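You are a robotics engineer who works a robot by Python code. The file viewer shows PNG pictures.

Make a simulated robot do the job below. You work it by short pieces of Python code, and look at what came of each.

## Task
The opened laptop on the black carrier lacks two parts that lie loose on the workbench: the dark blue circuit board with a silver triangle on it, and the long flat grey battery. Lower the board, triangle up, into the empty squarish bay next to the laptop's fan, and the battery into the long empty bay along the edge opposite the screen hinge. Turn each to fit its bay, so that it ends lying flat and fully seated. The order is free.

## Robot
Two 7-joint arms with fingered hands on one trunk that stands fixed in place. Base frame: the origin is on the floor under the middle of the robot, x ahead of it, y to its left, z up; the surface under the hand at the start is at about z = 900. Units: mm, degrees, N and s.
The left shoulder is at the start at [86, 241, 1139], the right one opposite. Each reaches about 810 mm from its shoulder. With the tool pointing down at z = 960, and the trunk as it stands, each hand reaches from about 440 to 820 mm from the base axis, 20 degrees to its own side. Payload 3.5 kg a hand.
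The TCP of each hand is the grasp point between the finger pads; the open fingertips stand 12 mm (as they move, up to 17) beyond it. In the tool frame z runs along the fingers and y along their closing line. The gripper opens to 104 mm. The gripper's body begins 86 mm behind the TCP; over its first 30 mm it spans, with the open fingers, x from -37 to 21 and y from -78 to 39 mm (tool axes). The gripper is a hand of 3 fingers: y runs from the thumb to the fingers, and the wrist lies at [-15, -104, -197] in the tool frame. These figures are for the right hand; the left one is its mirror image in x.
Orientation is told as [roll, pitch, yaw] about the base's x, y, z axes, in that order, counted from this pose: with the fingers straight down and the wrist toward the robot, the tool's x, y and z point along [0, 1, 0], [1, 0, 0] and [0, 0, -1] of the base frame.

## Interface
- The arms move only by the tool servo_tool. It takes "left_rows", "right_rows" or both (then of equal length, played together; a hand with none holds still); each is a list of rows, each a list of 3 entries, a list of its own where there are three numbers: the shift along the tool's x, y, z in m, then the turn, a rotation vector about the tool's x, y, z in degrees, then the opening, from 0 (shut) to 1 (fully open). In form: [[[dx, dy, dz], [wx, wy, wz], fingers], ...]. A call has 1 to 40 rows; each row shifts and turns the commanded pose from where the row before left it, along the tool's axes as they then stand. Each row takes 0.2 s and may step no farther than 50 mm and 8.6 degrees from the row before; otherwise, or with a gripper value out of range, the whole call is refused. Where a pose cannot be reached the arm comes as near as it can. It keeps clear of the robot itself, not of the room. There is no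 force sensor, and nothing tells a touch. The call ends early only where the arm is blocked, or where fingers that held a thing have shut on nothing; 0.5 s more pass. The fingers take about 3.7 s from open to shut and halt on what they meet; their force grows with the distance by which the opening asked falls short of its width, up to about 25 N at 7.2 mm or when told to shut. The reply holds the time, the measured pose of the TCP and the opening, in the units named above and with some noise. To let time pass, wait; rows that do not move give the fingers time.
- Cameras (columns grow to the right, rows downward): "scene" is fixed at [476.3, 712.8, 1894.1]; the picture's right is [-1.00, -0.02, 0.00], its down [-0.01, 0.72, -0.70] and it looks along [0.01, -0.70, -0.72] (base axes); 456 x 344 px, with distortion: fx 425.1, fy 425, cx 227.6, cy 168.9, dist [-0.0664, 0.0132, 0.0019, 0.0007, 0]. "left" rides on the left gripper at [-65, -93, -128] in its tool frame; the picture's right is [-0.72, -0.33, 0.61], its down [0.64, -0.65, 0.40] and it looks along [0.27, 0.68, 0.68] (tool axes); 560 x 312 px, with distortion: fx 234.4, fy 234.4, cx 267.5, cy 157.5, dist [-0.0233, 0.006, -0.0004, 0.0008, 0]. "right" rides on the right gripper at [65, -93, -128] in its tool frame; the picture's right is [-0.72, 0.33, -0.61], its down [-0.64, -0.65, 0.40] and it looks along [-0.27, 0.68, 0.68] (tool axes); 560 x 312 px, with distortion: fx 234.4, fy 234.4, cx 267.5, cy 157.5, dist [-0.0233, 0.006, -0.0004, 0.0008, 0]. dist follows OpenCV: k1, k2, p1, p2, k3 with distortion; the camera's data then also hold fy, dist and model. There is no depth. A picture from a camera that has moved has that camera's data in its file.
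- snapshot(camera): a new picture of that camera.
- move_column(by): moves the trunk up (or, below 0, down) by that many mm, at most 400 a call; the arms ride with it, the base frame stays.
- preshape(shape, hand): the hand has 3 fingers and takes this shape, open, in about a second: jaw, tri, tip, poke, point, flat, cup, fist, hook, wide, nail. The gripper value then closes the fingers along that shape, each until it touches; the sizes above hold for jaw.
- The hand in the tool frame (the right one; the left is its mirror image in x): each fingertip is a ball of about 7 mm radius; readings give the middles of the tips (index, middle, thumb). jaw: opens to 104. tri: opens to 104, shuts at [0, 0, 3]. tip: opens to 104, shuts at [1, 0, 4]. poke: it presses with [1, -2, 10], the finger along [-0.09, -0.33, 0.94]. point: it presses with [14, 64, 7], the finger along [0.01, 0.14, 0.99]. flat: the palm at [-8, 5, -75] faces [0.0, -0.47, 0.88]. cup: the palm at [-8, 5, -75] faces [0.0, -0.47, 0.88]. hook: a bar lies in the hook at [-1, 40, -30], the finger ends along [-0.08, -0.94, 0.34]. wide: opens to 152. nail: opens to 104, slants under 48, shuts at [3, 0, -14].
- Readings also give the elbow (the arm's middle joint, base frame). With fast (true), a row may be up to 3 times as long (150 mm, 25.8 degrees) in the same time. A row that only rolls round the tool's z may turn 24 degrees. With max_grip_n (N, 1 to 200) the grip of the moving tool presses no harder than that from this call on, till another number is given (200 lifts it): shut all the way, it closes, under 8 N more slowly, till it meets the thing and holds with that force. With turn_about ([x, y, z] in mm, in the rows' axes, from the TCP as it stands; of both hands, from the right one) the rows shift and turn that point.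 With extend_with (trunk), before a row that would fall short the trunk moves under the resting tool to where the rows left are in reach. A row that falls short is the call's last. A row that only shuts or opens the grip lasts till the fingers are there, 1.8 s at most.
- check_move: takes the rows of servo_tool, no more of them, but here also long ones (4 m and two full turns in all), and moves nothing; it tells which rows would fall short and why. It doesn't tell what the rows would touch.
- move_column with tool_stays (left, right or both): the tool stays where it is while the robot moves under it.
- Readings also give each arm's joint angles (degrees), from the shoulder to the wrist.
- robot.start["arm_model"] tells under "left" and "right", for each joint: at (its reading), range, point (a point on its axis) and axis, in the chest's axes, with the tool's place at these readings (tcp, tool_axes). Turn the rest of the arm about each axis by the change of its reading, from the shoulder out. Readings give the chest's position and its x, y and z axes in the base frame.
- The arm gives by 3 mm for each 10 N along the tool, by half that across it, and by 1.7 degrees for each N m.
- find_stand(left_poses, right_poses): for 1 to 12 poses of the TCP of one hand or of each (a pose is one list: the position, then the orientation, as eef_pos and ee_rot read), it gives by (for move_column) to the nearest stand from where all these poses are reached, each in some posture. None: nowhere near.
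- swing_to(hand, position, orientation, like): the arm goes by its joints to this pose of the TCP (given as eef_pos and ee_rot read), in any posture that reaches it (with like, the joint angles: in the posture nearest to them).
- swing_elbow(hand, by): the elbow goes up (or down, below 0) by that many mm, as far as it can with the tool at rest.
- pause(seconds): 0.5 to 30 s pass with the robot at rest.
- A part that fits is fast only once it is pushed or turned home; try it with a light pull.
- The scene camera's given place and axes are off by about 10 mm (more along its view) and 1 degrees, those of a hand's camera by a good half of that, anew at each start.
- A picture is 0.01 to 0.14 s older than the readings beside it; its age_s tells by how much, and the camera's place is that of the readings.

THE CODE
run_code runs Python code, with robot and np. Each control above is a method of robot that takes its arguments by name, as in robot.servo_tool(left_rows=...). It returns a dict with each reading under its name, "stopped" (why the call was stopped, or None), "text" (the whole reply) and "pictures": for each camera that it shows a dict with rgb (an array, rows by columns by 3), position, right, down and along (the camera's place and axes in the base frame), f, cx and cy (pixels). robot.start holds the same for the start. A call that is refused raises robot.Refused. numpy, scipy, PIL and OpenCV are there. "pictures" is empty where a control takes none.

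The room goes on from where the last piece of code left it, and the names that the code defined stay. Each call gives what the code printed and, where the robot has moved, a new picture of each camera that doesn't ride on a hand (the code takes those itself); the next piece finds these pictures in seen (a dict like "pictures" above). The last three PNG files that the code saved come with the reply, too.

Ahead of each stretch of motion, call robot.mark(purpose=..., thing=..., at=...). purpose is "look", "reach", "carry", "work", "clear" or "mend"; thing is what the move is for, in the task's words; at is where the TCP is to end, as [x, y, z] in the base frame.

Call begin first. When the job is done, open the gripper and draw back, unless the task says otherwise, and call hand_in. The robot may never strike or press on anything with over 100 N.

Request:
begin()

```text
The code runs in /workdir/runs/start0.
time: 0.0
left_eef_pos: [467.3, 52.0, 1191.5]
left_ee_rot: [0.0, 0.0, 0.0]
left_gripper_width: 103.6
left_shape: jaw
left_fingertips: [[-6.5, 58.1, 3.1], [11.1, 58.7, 3.5], [0.7, -59.1, 1.7]]
left_joint angles: [119.6, 17.7, -61.4, 101.6, 76.4, -115.2, 76.5]
left_elbow: [359.8, 311.2, 1250.2]
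right_eef_pos: [428.0, -362.6, 1158.1]
right_ee_rot: [0.0, 0.0, 0.0]
right_gripper_width: 103.6
right_shape: jaw
right_fingertips: [[6.0, 57.8, 3.1], [-10.8, 58.9, 4.4], [-0.2, -58.5, 1.7]]
right_joint angles: [20.2, 114.2, 20.6, 117.8, 105.4, -72.6, 35.4]
right_elbow: [89.5, -511.6, 1272.4]
trunk travel left (down, up): [-237.0, 518.0]
chest position: [65.9, -0.3, 1143.2]
chest axes: [[0.983, 0.0002, -0.1838], [-0.0002, 1.0, 0.0], [0.1838, 0.0, 0.983]]
at 0 s; pictures: scene
```

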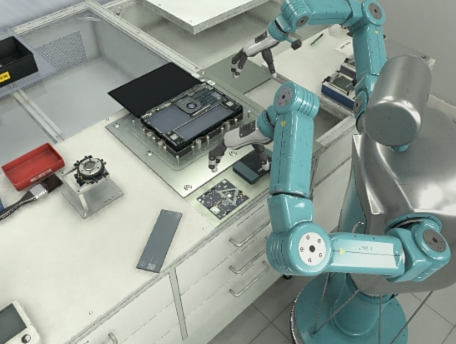

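```python
from PIL import Image
import cv2, json
print(robot.start.keys())
print(robot.start['arm_model'])
S={}
for c in ['scene','left','right']:
    r=robot.snapshot(camera=c)
    p=r['pictures'][c]
    S[c]=p
    print(c,{k:v for k,v in p.items() if k!='rgb'})
    im=Image.fromarray(p['rgb']); im=im.resize((im.width*3,im.height*3),Image.LANCZOS); im.save(c+'0.png')
print(r['text'])
```

```text
dict_keys(['stopped', 'text', 'time', 'left_eef_pos', 'left_ee_rot', 'left_gripper_width', 'left_shape', 'left_fingertips', 'left_joint angles', 'left_elbow', 'right_eef_pos', 'right_ee_rot', 'right_gripper_width', 'right_shape', 'right_fingertips', 'right_joint angles', 'right_elbow', 'trunk travel left (down, up)', 'chest position', 'chest axes', 'pictures', 'arm_model'])
{'left': {'at': [119.57, 17.69, -61.36, 101.65, 76.37, -115.17, 76.55], 'range': [[-66.0, 170.0], [-23.0, 147.0], [-147.0, 147.0], [2.0, 144.0], [-164.0, 164.0], [-115.0, 115.0], [-172.0, 172.0]], 'point': [[20.0, 173.5, 0.0], [20.0, 240.5, 0.0], [95.0, 268.0, 42.5], [269.8, 308.1, 157.6], [277.7, 233.4, 213.4], [245.2, 66.8, 297.1], [285.8, 66.8, 260.0]], 'axis': [[0.0, -1.0, 0.0], [-0.4935, 0.0, 0.8697], [-0.8286, -0.3039, -0.4702], [0.5598, -0.4567, -0.6914], [0.1718, 0.8802, -0.4423], [-0.6558, -0.2328, -0.7181], [-0.7384, -0.0001, 0.6744]], 'slides': [False, False, False, False, False, False, False], 'tcp': [384.1, 51.7, 122.4], 'tool_axes': [[-0.0002, 1.0, -0.0001], [0.983, 0.0002, 0.1838], [0.1838, 0.0, -0.983]]}, 'right': {'at': [20.19, 114.22, 20.62, 117.8, 105.44, -72.62, 35.42], 'range': [[-66.0, 170.0], [-23.0, 147.0], [-147.0, 147.0], [2.0, 144.0], [-164.0, 164.0], [-115.0, 115.0], [-172.0, 172.0]], 'point': [[20.0, -173.5, 0.0], [20.0, -240.5, 0.0], [7.2, -323.0, 34.8], [-0.6, -511.4, 134.0], [72.4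, -483.4, 185.4], [213.5, -378.7, 256.0], [254.1, -378.7, 218.9]], 'axis': [[0.0, -1.0, 0.0], [-0.9385, 0.0, -0.3451], [-0.1416, -0.912, 0.385], [-0.6251, 0.3839, 0.6796], [0.745, 0.5531, 0.3729], [0.3907, -0.8149, 0.428], [0.7385, -0.0001, -0.6743]], 'slides': [False, False, False, False, False, False, False], 'tcp': [352.4, -363.6, 81.3], 'tool_axes': [[0.0, 1.0, -0.0001], [0.9829, 0.0, 0.184], [0.184, -0.0001, -0.9829]]}}
scene {'position': array([ 476.3,  712.8, 1894.1]), 'right': array([-0.9998, -0.0181,  0.    ]), 'down': array([-0.0129,  0.7156, -0.6984]), 'along': array([ 0.0126, -0.6983, -0.7157]), 'f': 425.1, 'cx': 227.6, 'cy': 168.9, 'fy': 425.0, 'dist': array([-0.0664,  0.0132,  0.0019,  0.0007,  0.    ]), 'model': 'radial', 'age_s': 0.103}
left {'position': array([ 373.2,  -13.7, 1319.2]), 'right': array([-0.3255, -0.7195, -0.6135]), 'down': array([-0.6536,  0.6401, -0.4039]), 'along': array([ 0.6833,  0.2695, -0.6786]), 'f': 234.4, 'cx': 267.5, 'cy': 157.5, 'fy': 234.4, 'dist': array([-0.0233,  0.006 , -0.0004,  0.0008,  0.    ]), 'model': 'radial', 'age_s': 0.1}
right {'position': array([ 337.5, -299. , 1285.4]), 'right': array([ 0.3257, -0.7196,  0.6133]), 'down': array([-0.6532, -0.6402, -0.4043]), 'along': array([ 0.6835, -0.2689, -0.6786]), 'f': 234.4, 'cx': 267.5, 'cy': 157.5, 'fy': 234.4, 'dist': array([-0.0233,  0.006 , -0.0004,  0.0008,  0.    ]), 'model': 'radial', 'age_s': 0.103}
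taken
at 0 s; pictures: scene0.png, left0.png, right0.png
```

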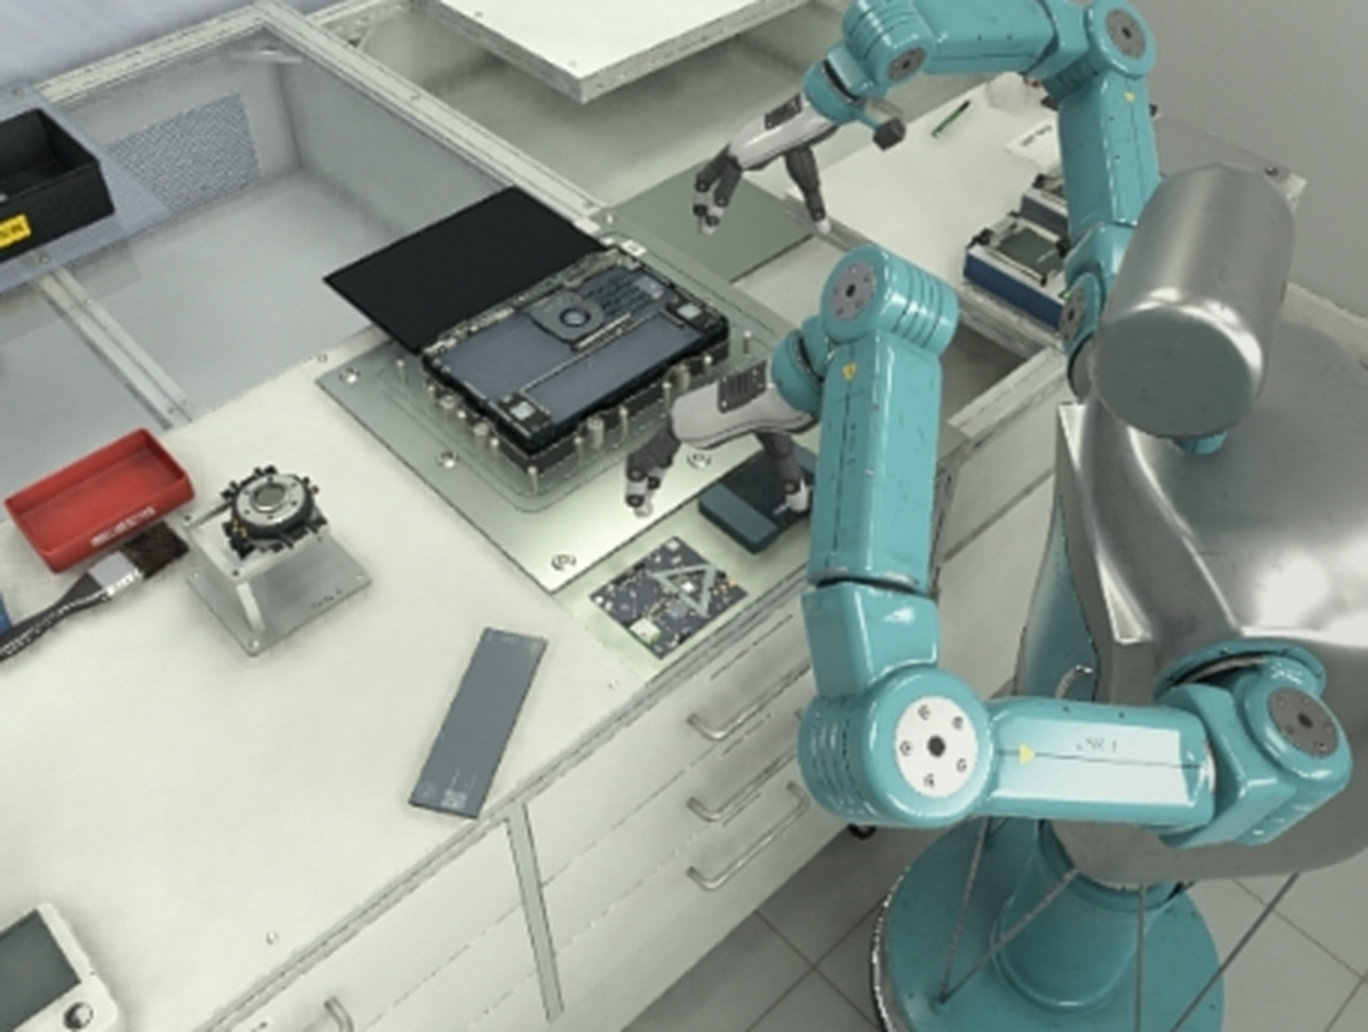

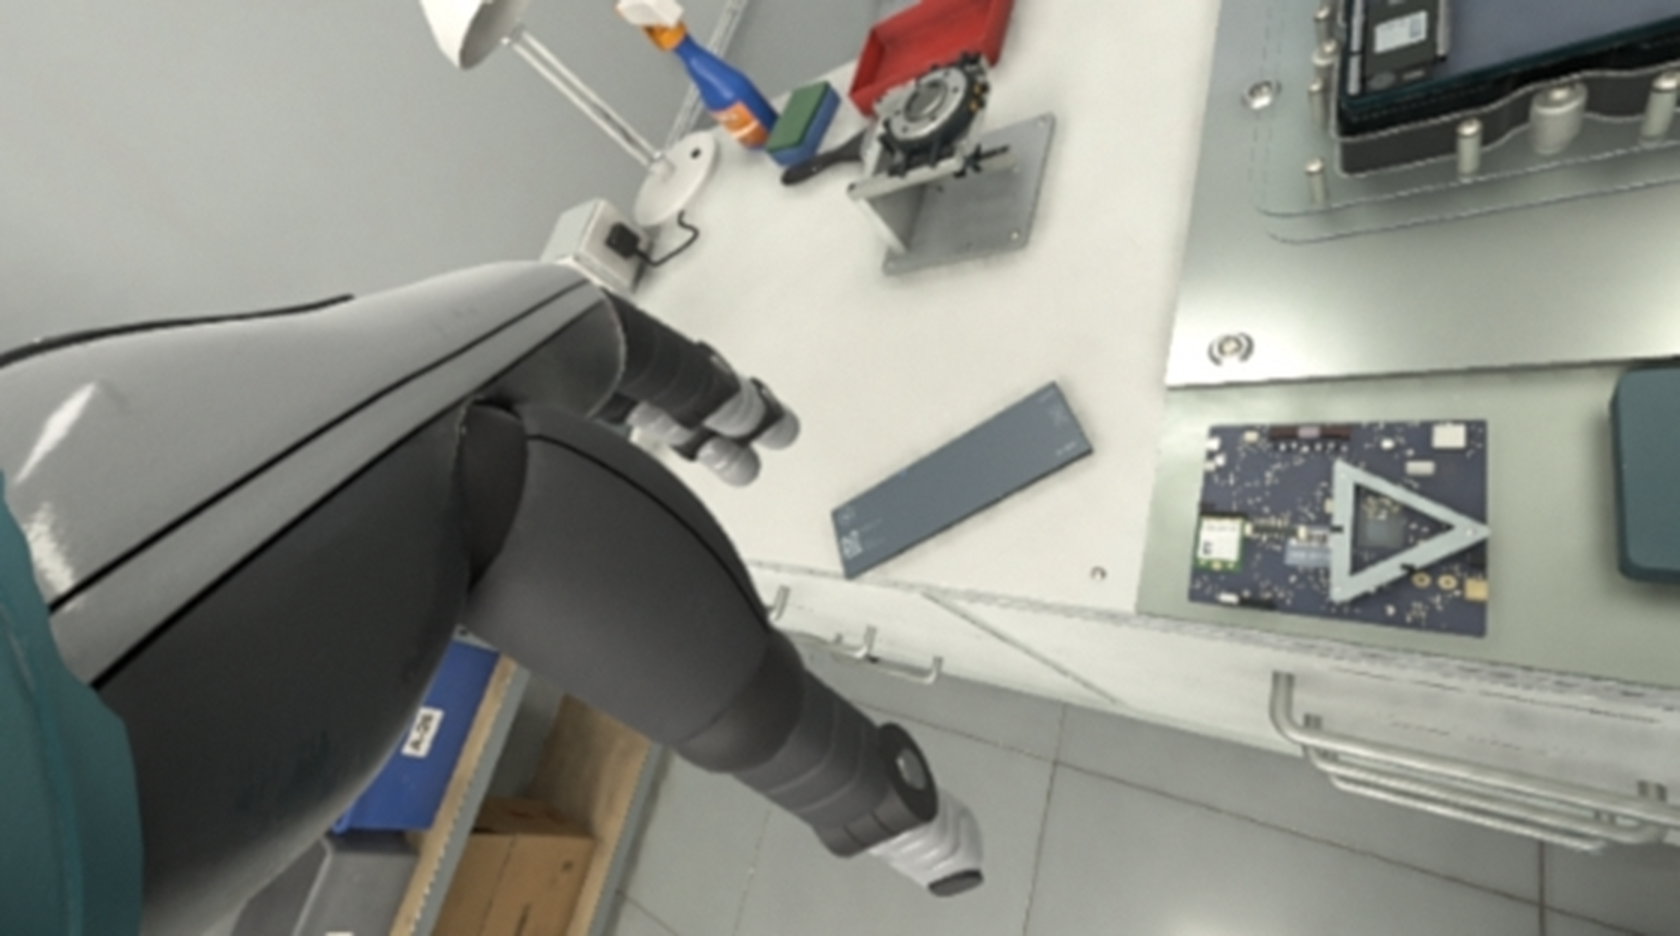

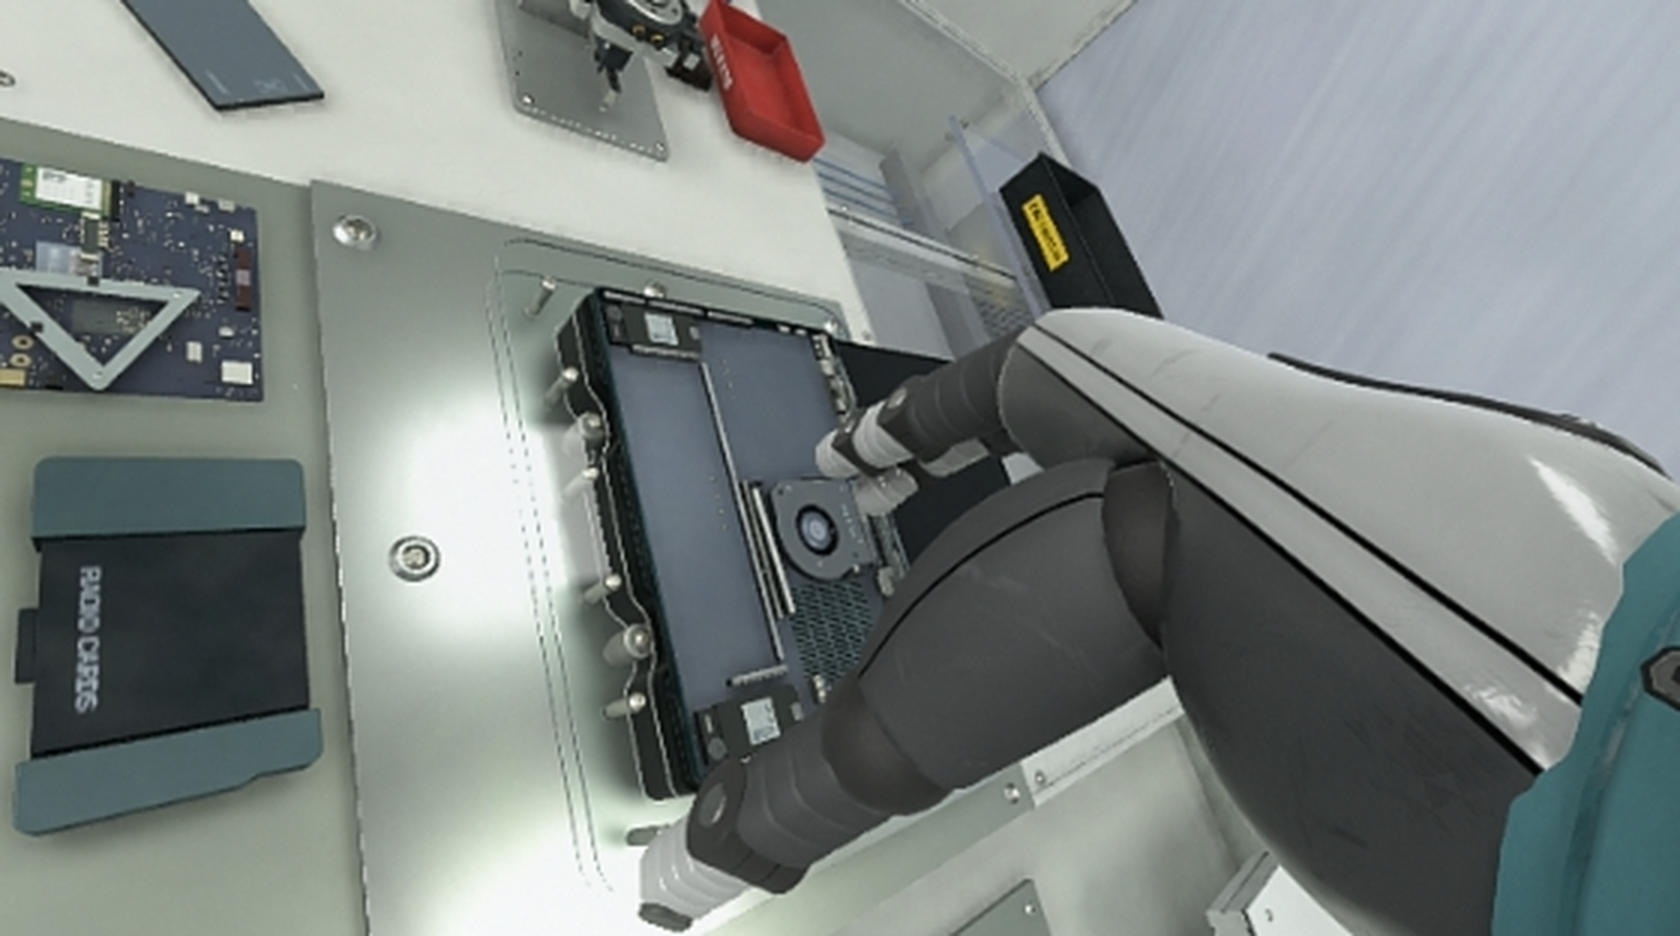

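```python
from scipy.spatial.transform import Rotation as Rot
def cam(p):
    R=np.array([p['right'],p['down'],p['along']],float)
    U,_,Vt=np.linalg.svd(R); R=U@Vt
    K=np.array([[p['f'],0,p['cx']],[0,p.get('fy',p['f']),p['cy']],[0,0,1]],float)
    return R,np.array(p['position'],float),K,np.array(p['dist'],float)
def proj(p,X):
    R,C,K,d=cam(p); X=np.asarray(X,float); sh=X.shape[:-1]; X=X.reshape(-1,3)
    Y=(X-C)@R.T; x=Y[:,0]/Y[:,2]; y=Y[:,1]/Y[:,2]; r2=x*x+y*y
    k=1+d[0]*r2+d[1]*r2*r2+d[4]*r2**3
    xd=x*k+2*d[2]*x*y+d[3]*(r2+2*x*x); yd=y*k+d[2]*(r2+2*y*y)+2*d[3]*x*y
    uv=np.stack([K[0,0]*xd+K[0,2],K[1,1]*yd+K[1,2]],1)
    uv[Y[:,2]<=0]=-1e4
    return uv.reshape(sh+(2,))
def ray(p,uv):
    R,C,K,d=cam(p)
    n=cv2.undistortPointsIter(np.array(uv,float).reshape(-1,1,2),K,d,None,None,(cv2.TERM_CRITERIA_COUNT,50,0)).reshape(-1,2)
    v=np.c_[n,np.ones(len(n))]@R
    return C,v/np.linalg.norm(v,axis=1,keepdims=True)
def onz(p,uv,z):
    C,v=ray(p,uv); t=(z-C[2])/v[:,2]; return C+v*t[:,None]
def tri(obs):
    A=np.zeros((3,3));b=np.zeros(3);L=[]
    for p,uv in obs:
        C,v=ray(p,uv); v=v[0]; M=np.eye(3)-np.outer(v,v); A+=M; b+=M@C; L.append((M,C))
    X=np.linalg.solve(A,b)
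    return X,[np.linalg.norm(M@(X-C)) for M,C in L]
def snap(c,n=6):
    ps=[robot.snapshot(camera=c)['pictures'][c] for i in range(n)]
    p=dict(ps[-1]); p['rgb']=np.mean([q['rgb'].astype(np.float32) for q in ps],0)
    for k in ['position','right','down','along']: p[k]=np.mean([q[k] for q in ps],0)
    return p
def u8(a): return np.clip(a,0,255).astype(np.uint8)
def ortho(p,x0,x1,y0,y1,z,s=3,grid=20,gam=1.0):
    # picture: up = +x, left = +y
    xs=x1-(np.arange(int((x1-x0)*s))+.5)/s; ys=y1-(np.arange(int((y1-y0)*s))+.5)/s
    XX,YY=np.meshgrid(xs,ys,indexing='ij')
    uv=proj(p,np.stack([XX,YY,np.full_like(XX,z)],-1)).astype(np.float32)
    im=cv2.remap(p['rgb'].astype(np.float32),uv[...,0],uv[...,1],cv2.INTER_CUBIC)
    im=u8(255*(np.clip(im,0,255)/255)**gam).copy()
    if grid:
        for x in np.arange(np.ceil(x0/grid)*grid,x1,grid):
            r=int((x1-x)*s); cv2.putText(im,str(int(x)),(2,r),0,.4,(255,255,0),1)
            for y in np.arange(np.ceil(y0/grid)*grid,y1,grid):
                cv2.drawMarker(im,(int((y1-y)*s),r),(255,0,0),cv2.MARKER_CROSS,5,1)
        for y in np.arange(np.ceil(y0/grid)*grid,y1,grid):
            cv2.putText(im,str(int(y)),(int((y1-y)*s)-12,12),0,.4,(255,255,0),1)
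    return im
def crop(p,u0,u1,v0,v1,s=8,gam=1.0,tick=10):
    us=u0+(np.arange(int((u1-u0)*s)))/s; vs=v0+(np.arange(int((v1-v0)*s)))/s
    U,V=np.meshgrid(us.astype(np.float32),vs.astype(np.float32))
    im=cv2.remap(p['rgb'].astype(np.float32),U,V,cv2.INTER_CUBIC)
    im=u8(255*(np.clip(im,0,255)/255)**gam).copy()
    if tick:
        for u in range(int(np.ceil(u0/tick)*tick),int(u1),tick):
            cv2.line(im,(int((u-u0)*s),0),(int((u-u0)*s),6),(255,0,0),1); cv2.putText(im,str(u),(int((u-u0)*s)-12,18),0,.4,(255,0,0),1)
        for v in range(int(np.ceil(v0/tick)*tick),int(v1),tick):
            cv2.line(im,(0,int((v-v0)*s)),(6,int((v-v0)*s)),(255,0,0),1); cv2.putText(im,str(v),(8,int((v-v0)*s)+4),0,.4,(255,0,0),1)
    return im
def save(n,im): Image.fromarray(u8(im)).save(n)
S={c:snap(c,8) for c in ['scene','left','right']}
save('a.png',ortho(S['scene'],330,900,-520,280,900,s=1.7,grid=50))
save('b.png',ortho(S['left'],330,900,-520,280,900,s=1.7,grid=50))
save('c.png',ortho(S['right'],330,900,-520,280,900,s=1.7,grid=50))
print(robot.snapshot(camera='left'))
```

```text
{'stopped': None, 'text': 'taken', 'taken': '', 'pictures': {'left': {'position': array([ 373.2,  -13.7, 1319.2]), 'right': array([-0.3255, -0.7195, -0.6135]), 'down': array([-0.6536,  0.6401, -0.4039]), 'along': array([ 0.6833,  0.2695, -0.6786]), 'f': 234.4, 'cx': 267.5, 'cy': 157.5, 'fy': 234.4, 'dist': array([-0.0233,  0.006 , -0.0004,  0.0008,  0.    ]), 'model': 'radial', 'age_s': 0.1, 'rgb': array([[[195, 198, 189],
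        [195, 198, 190],
        [194, 198, 190],
        ...,
        [ 99, 107, 116],
        [ 99, 108, 116],
        [ 98, 107, 115]],

       [[194, 197, 190],
        [194, 197, 190],
        [193, 197, 189],
        ...,
        [ 96, 103, 112],
        [ 97, 105, 114],
        [ 97, 106, 114]],

       [[195, 198, 191],
        [194, 197, 189],
        [194, 198, 190],
        ...,
        [ 97, 103, 112],
        [ 96, 104, 112],
        [ 96, 104, 112]],

       ...,

       [[ 41,  63,  64],
        [ 42,  64,  65],
        [ 42,  64,  65],
        ...,
        [ 94,  97,  91],
        [ 94,  97,  90],
        [ 92,  96,  89]],

       [[ 39,  62,  62],
        [ 41,  64,  65],
        [ 42,  64,  65],
        ...,
        [ 91,  94,  88],
        [ 92,  96,  89],
        [ 91,  95,  88]],

       [[ 39,  62,  62],
        [ 41,  63,  64],
        [ 41,  63,  65],
        ...,
        [ 90,  92,  87],
        [ 91,  94,  88],
        [ 90,  94,  87]]], shape=(312, 560, 3), dtype=uint8)}}}
at 0 s; pictures: a.png, b.png, c.png
```

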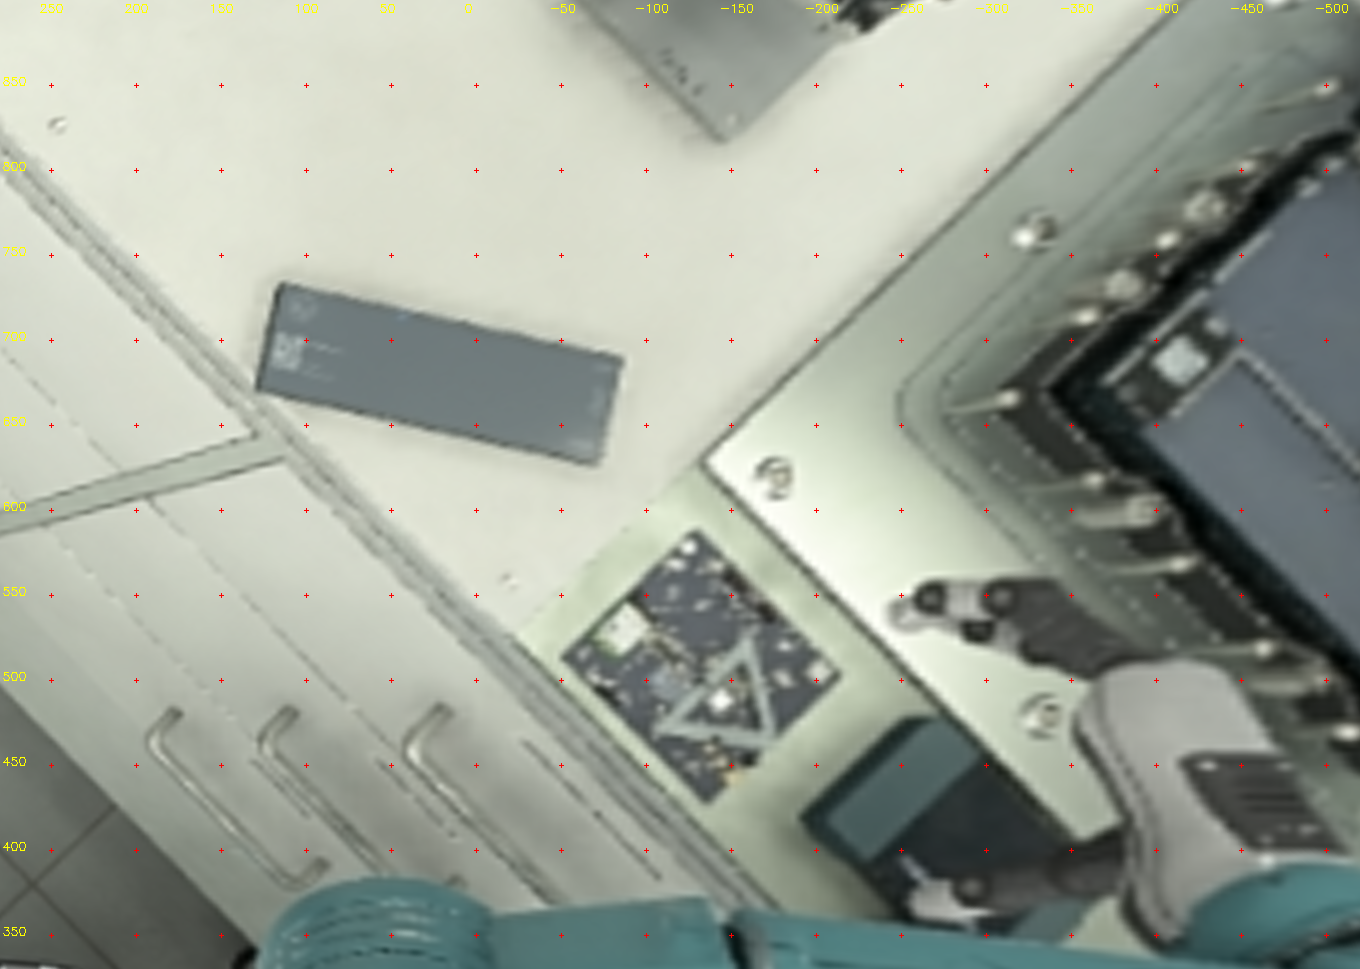

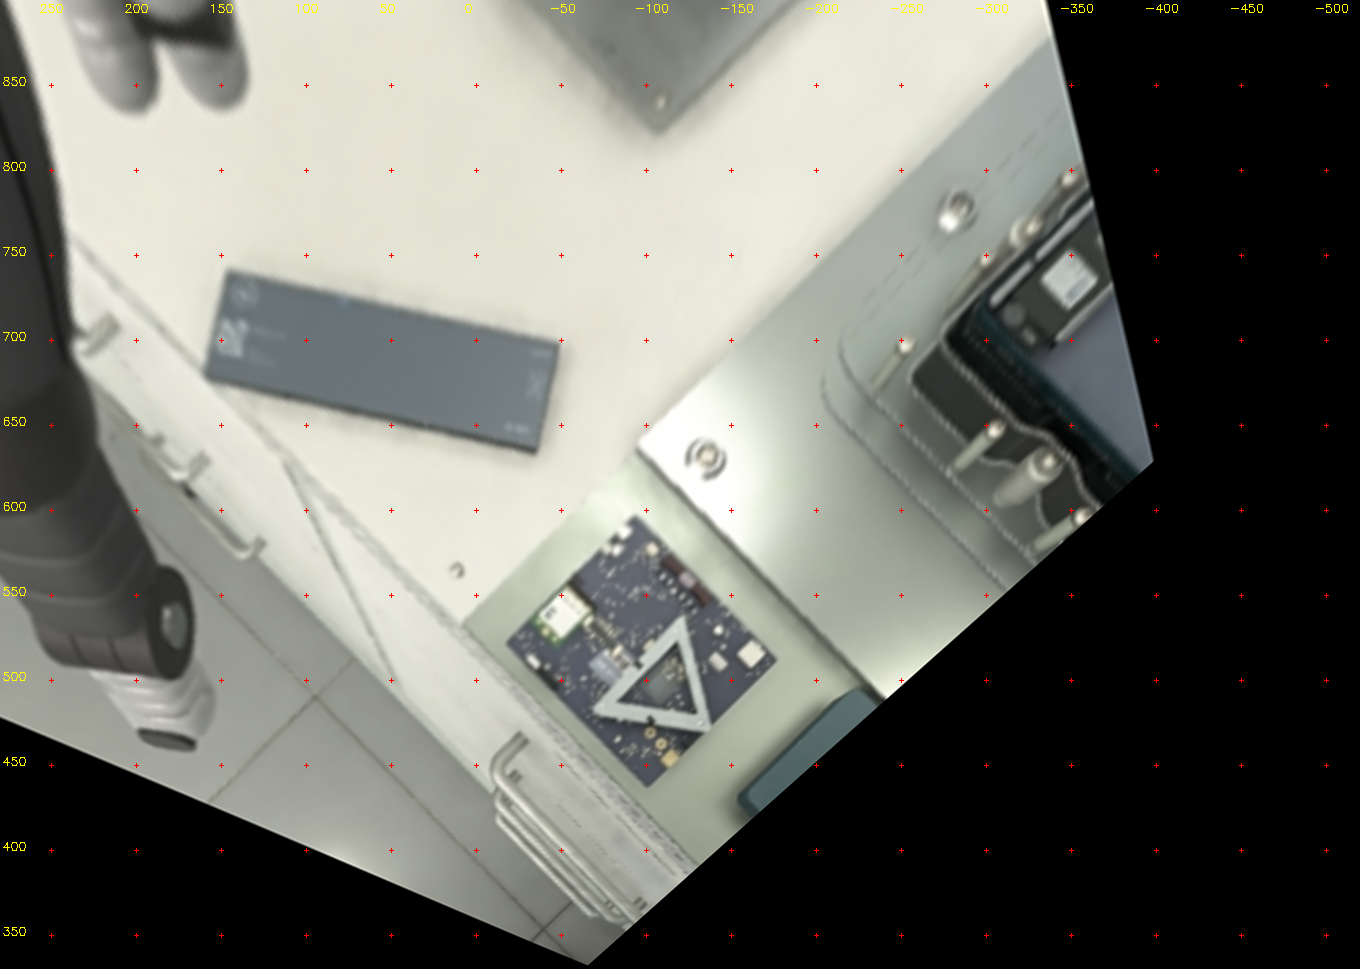

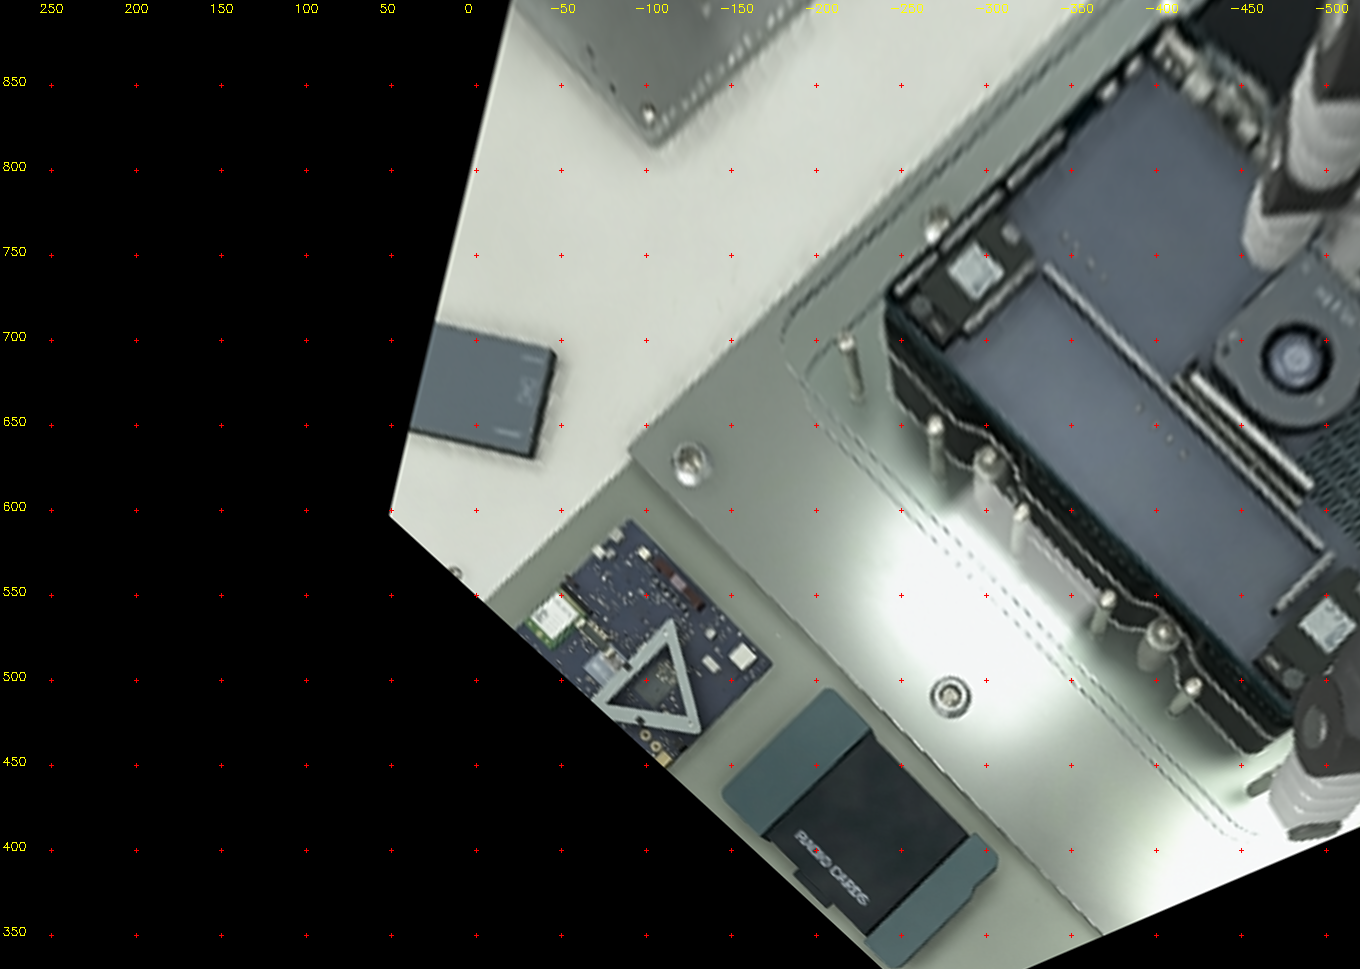

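```python
save('a.png',crop(S['left'],385,510,125,222,s=10))
save('b.png',crop(S['right'],0,110,40,145,s=10))
save('c.png',crop(S['scene'],185,260,168,228,s=16))
```

```text
at 0 s; pictures: a.png, b.png, c.png
```

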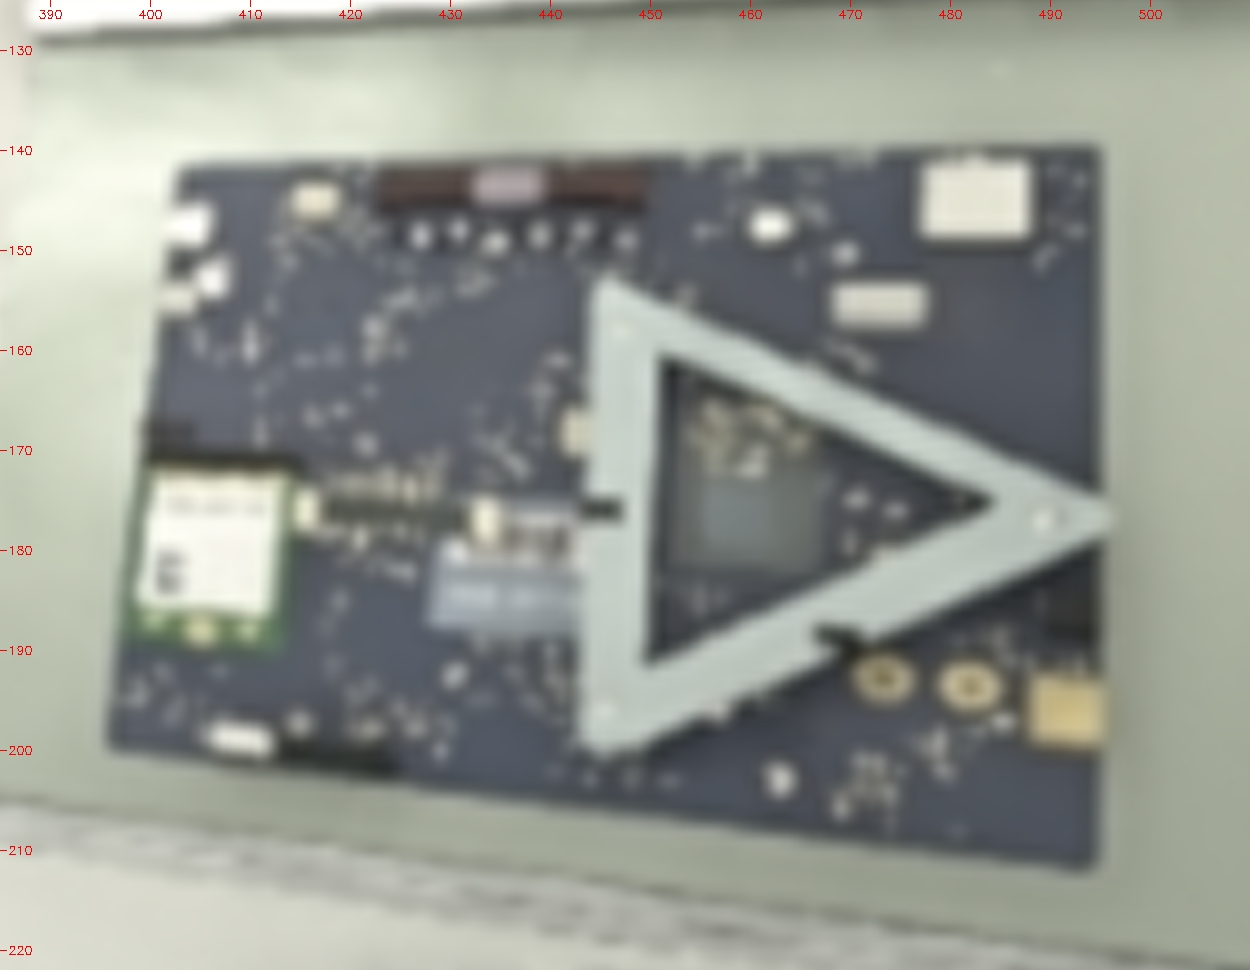

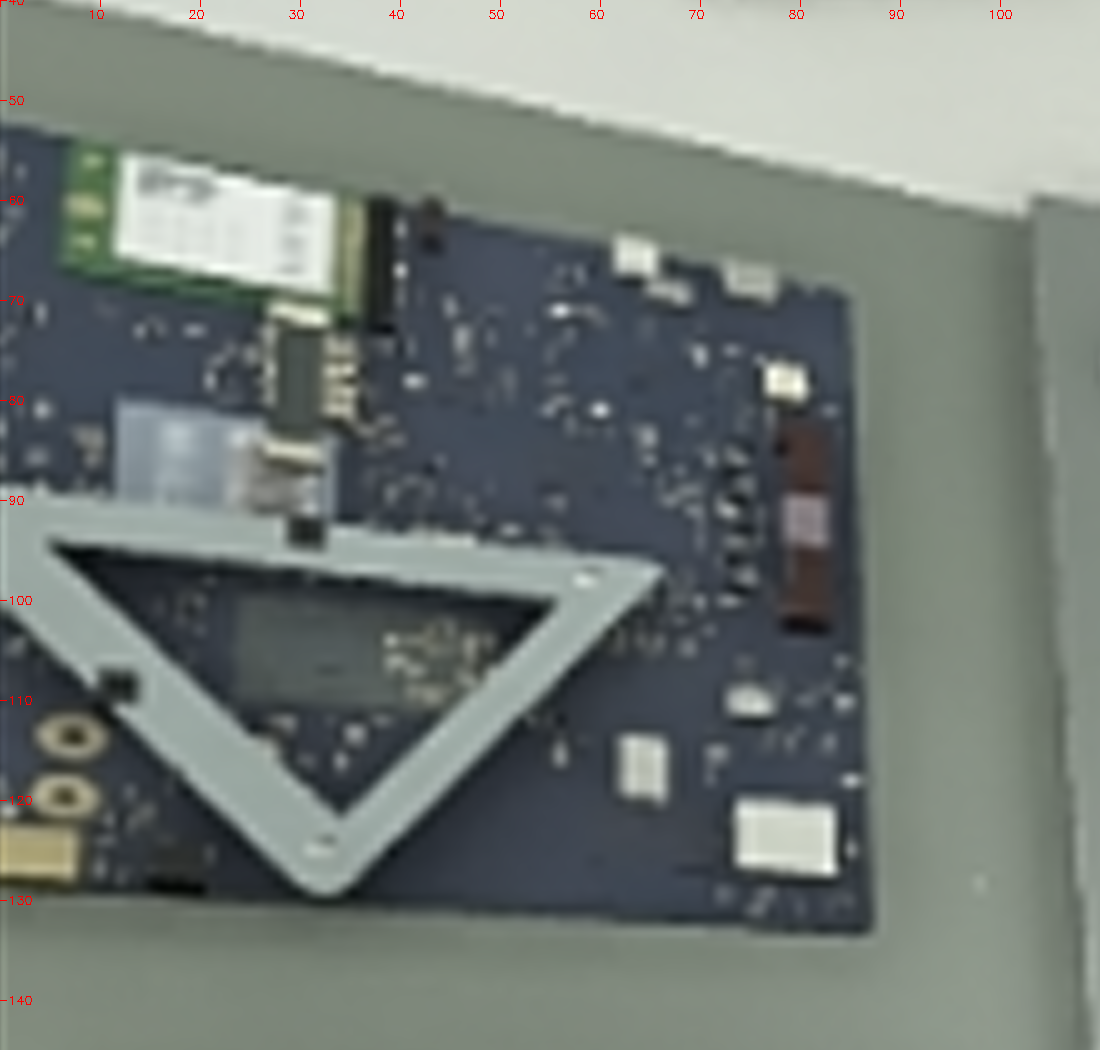

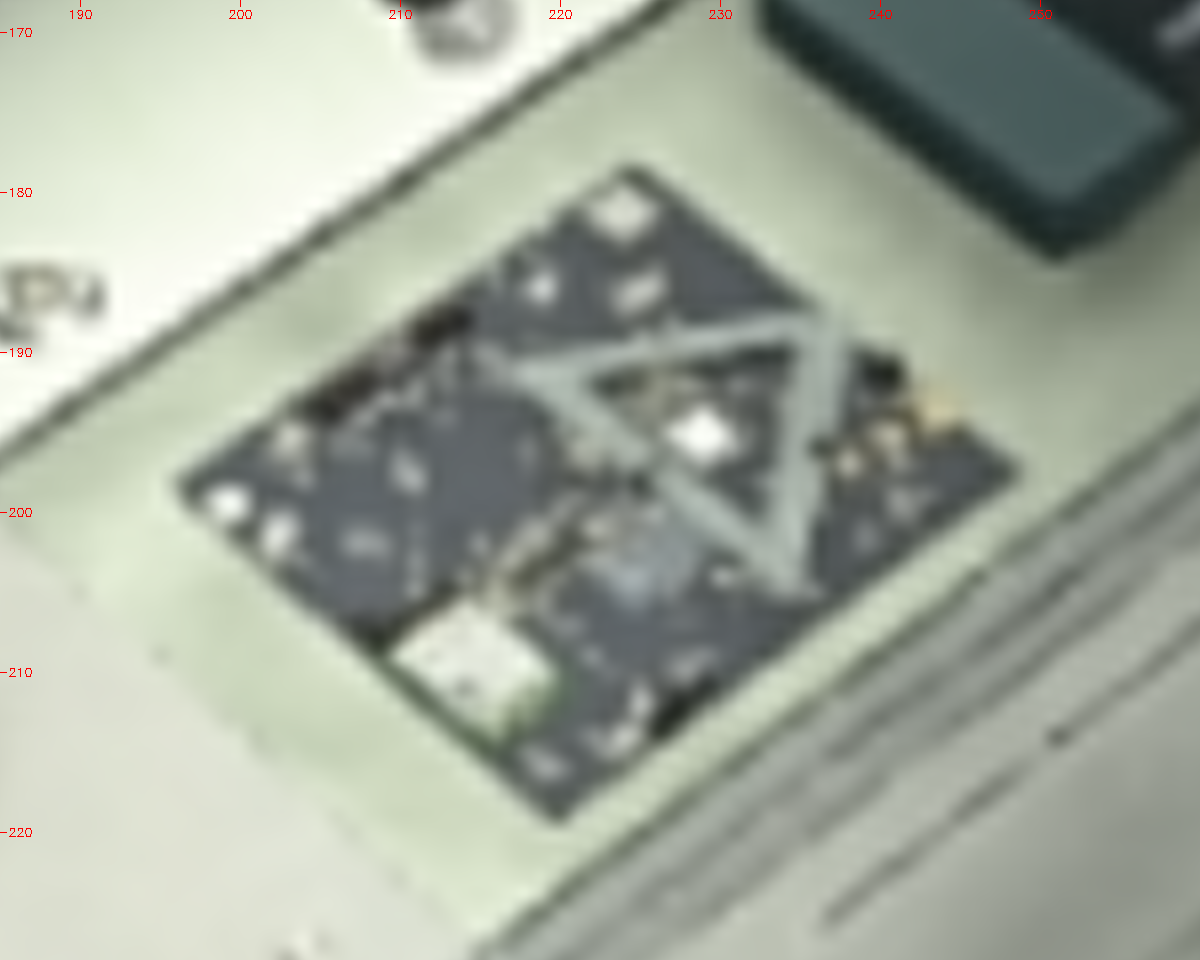

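```python
save('a.png',crop(S['right'],175,320,85,275,s=7,gam=0.7))
save('b.png',crop(S['scene'],125,255,70,170,s=11,gam=0.7))
save('c.png',crop(S['left'],410,560,0,90,s=10,gam=0.7))
```

```text
at 0 s; pictures: a.png, b.png, c.png
```

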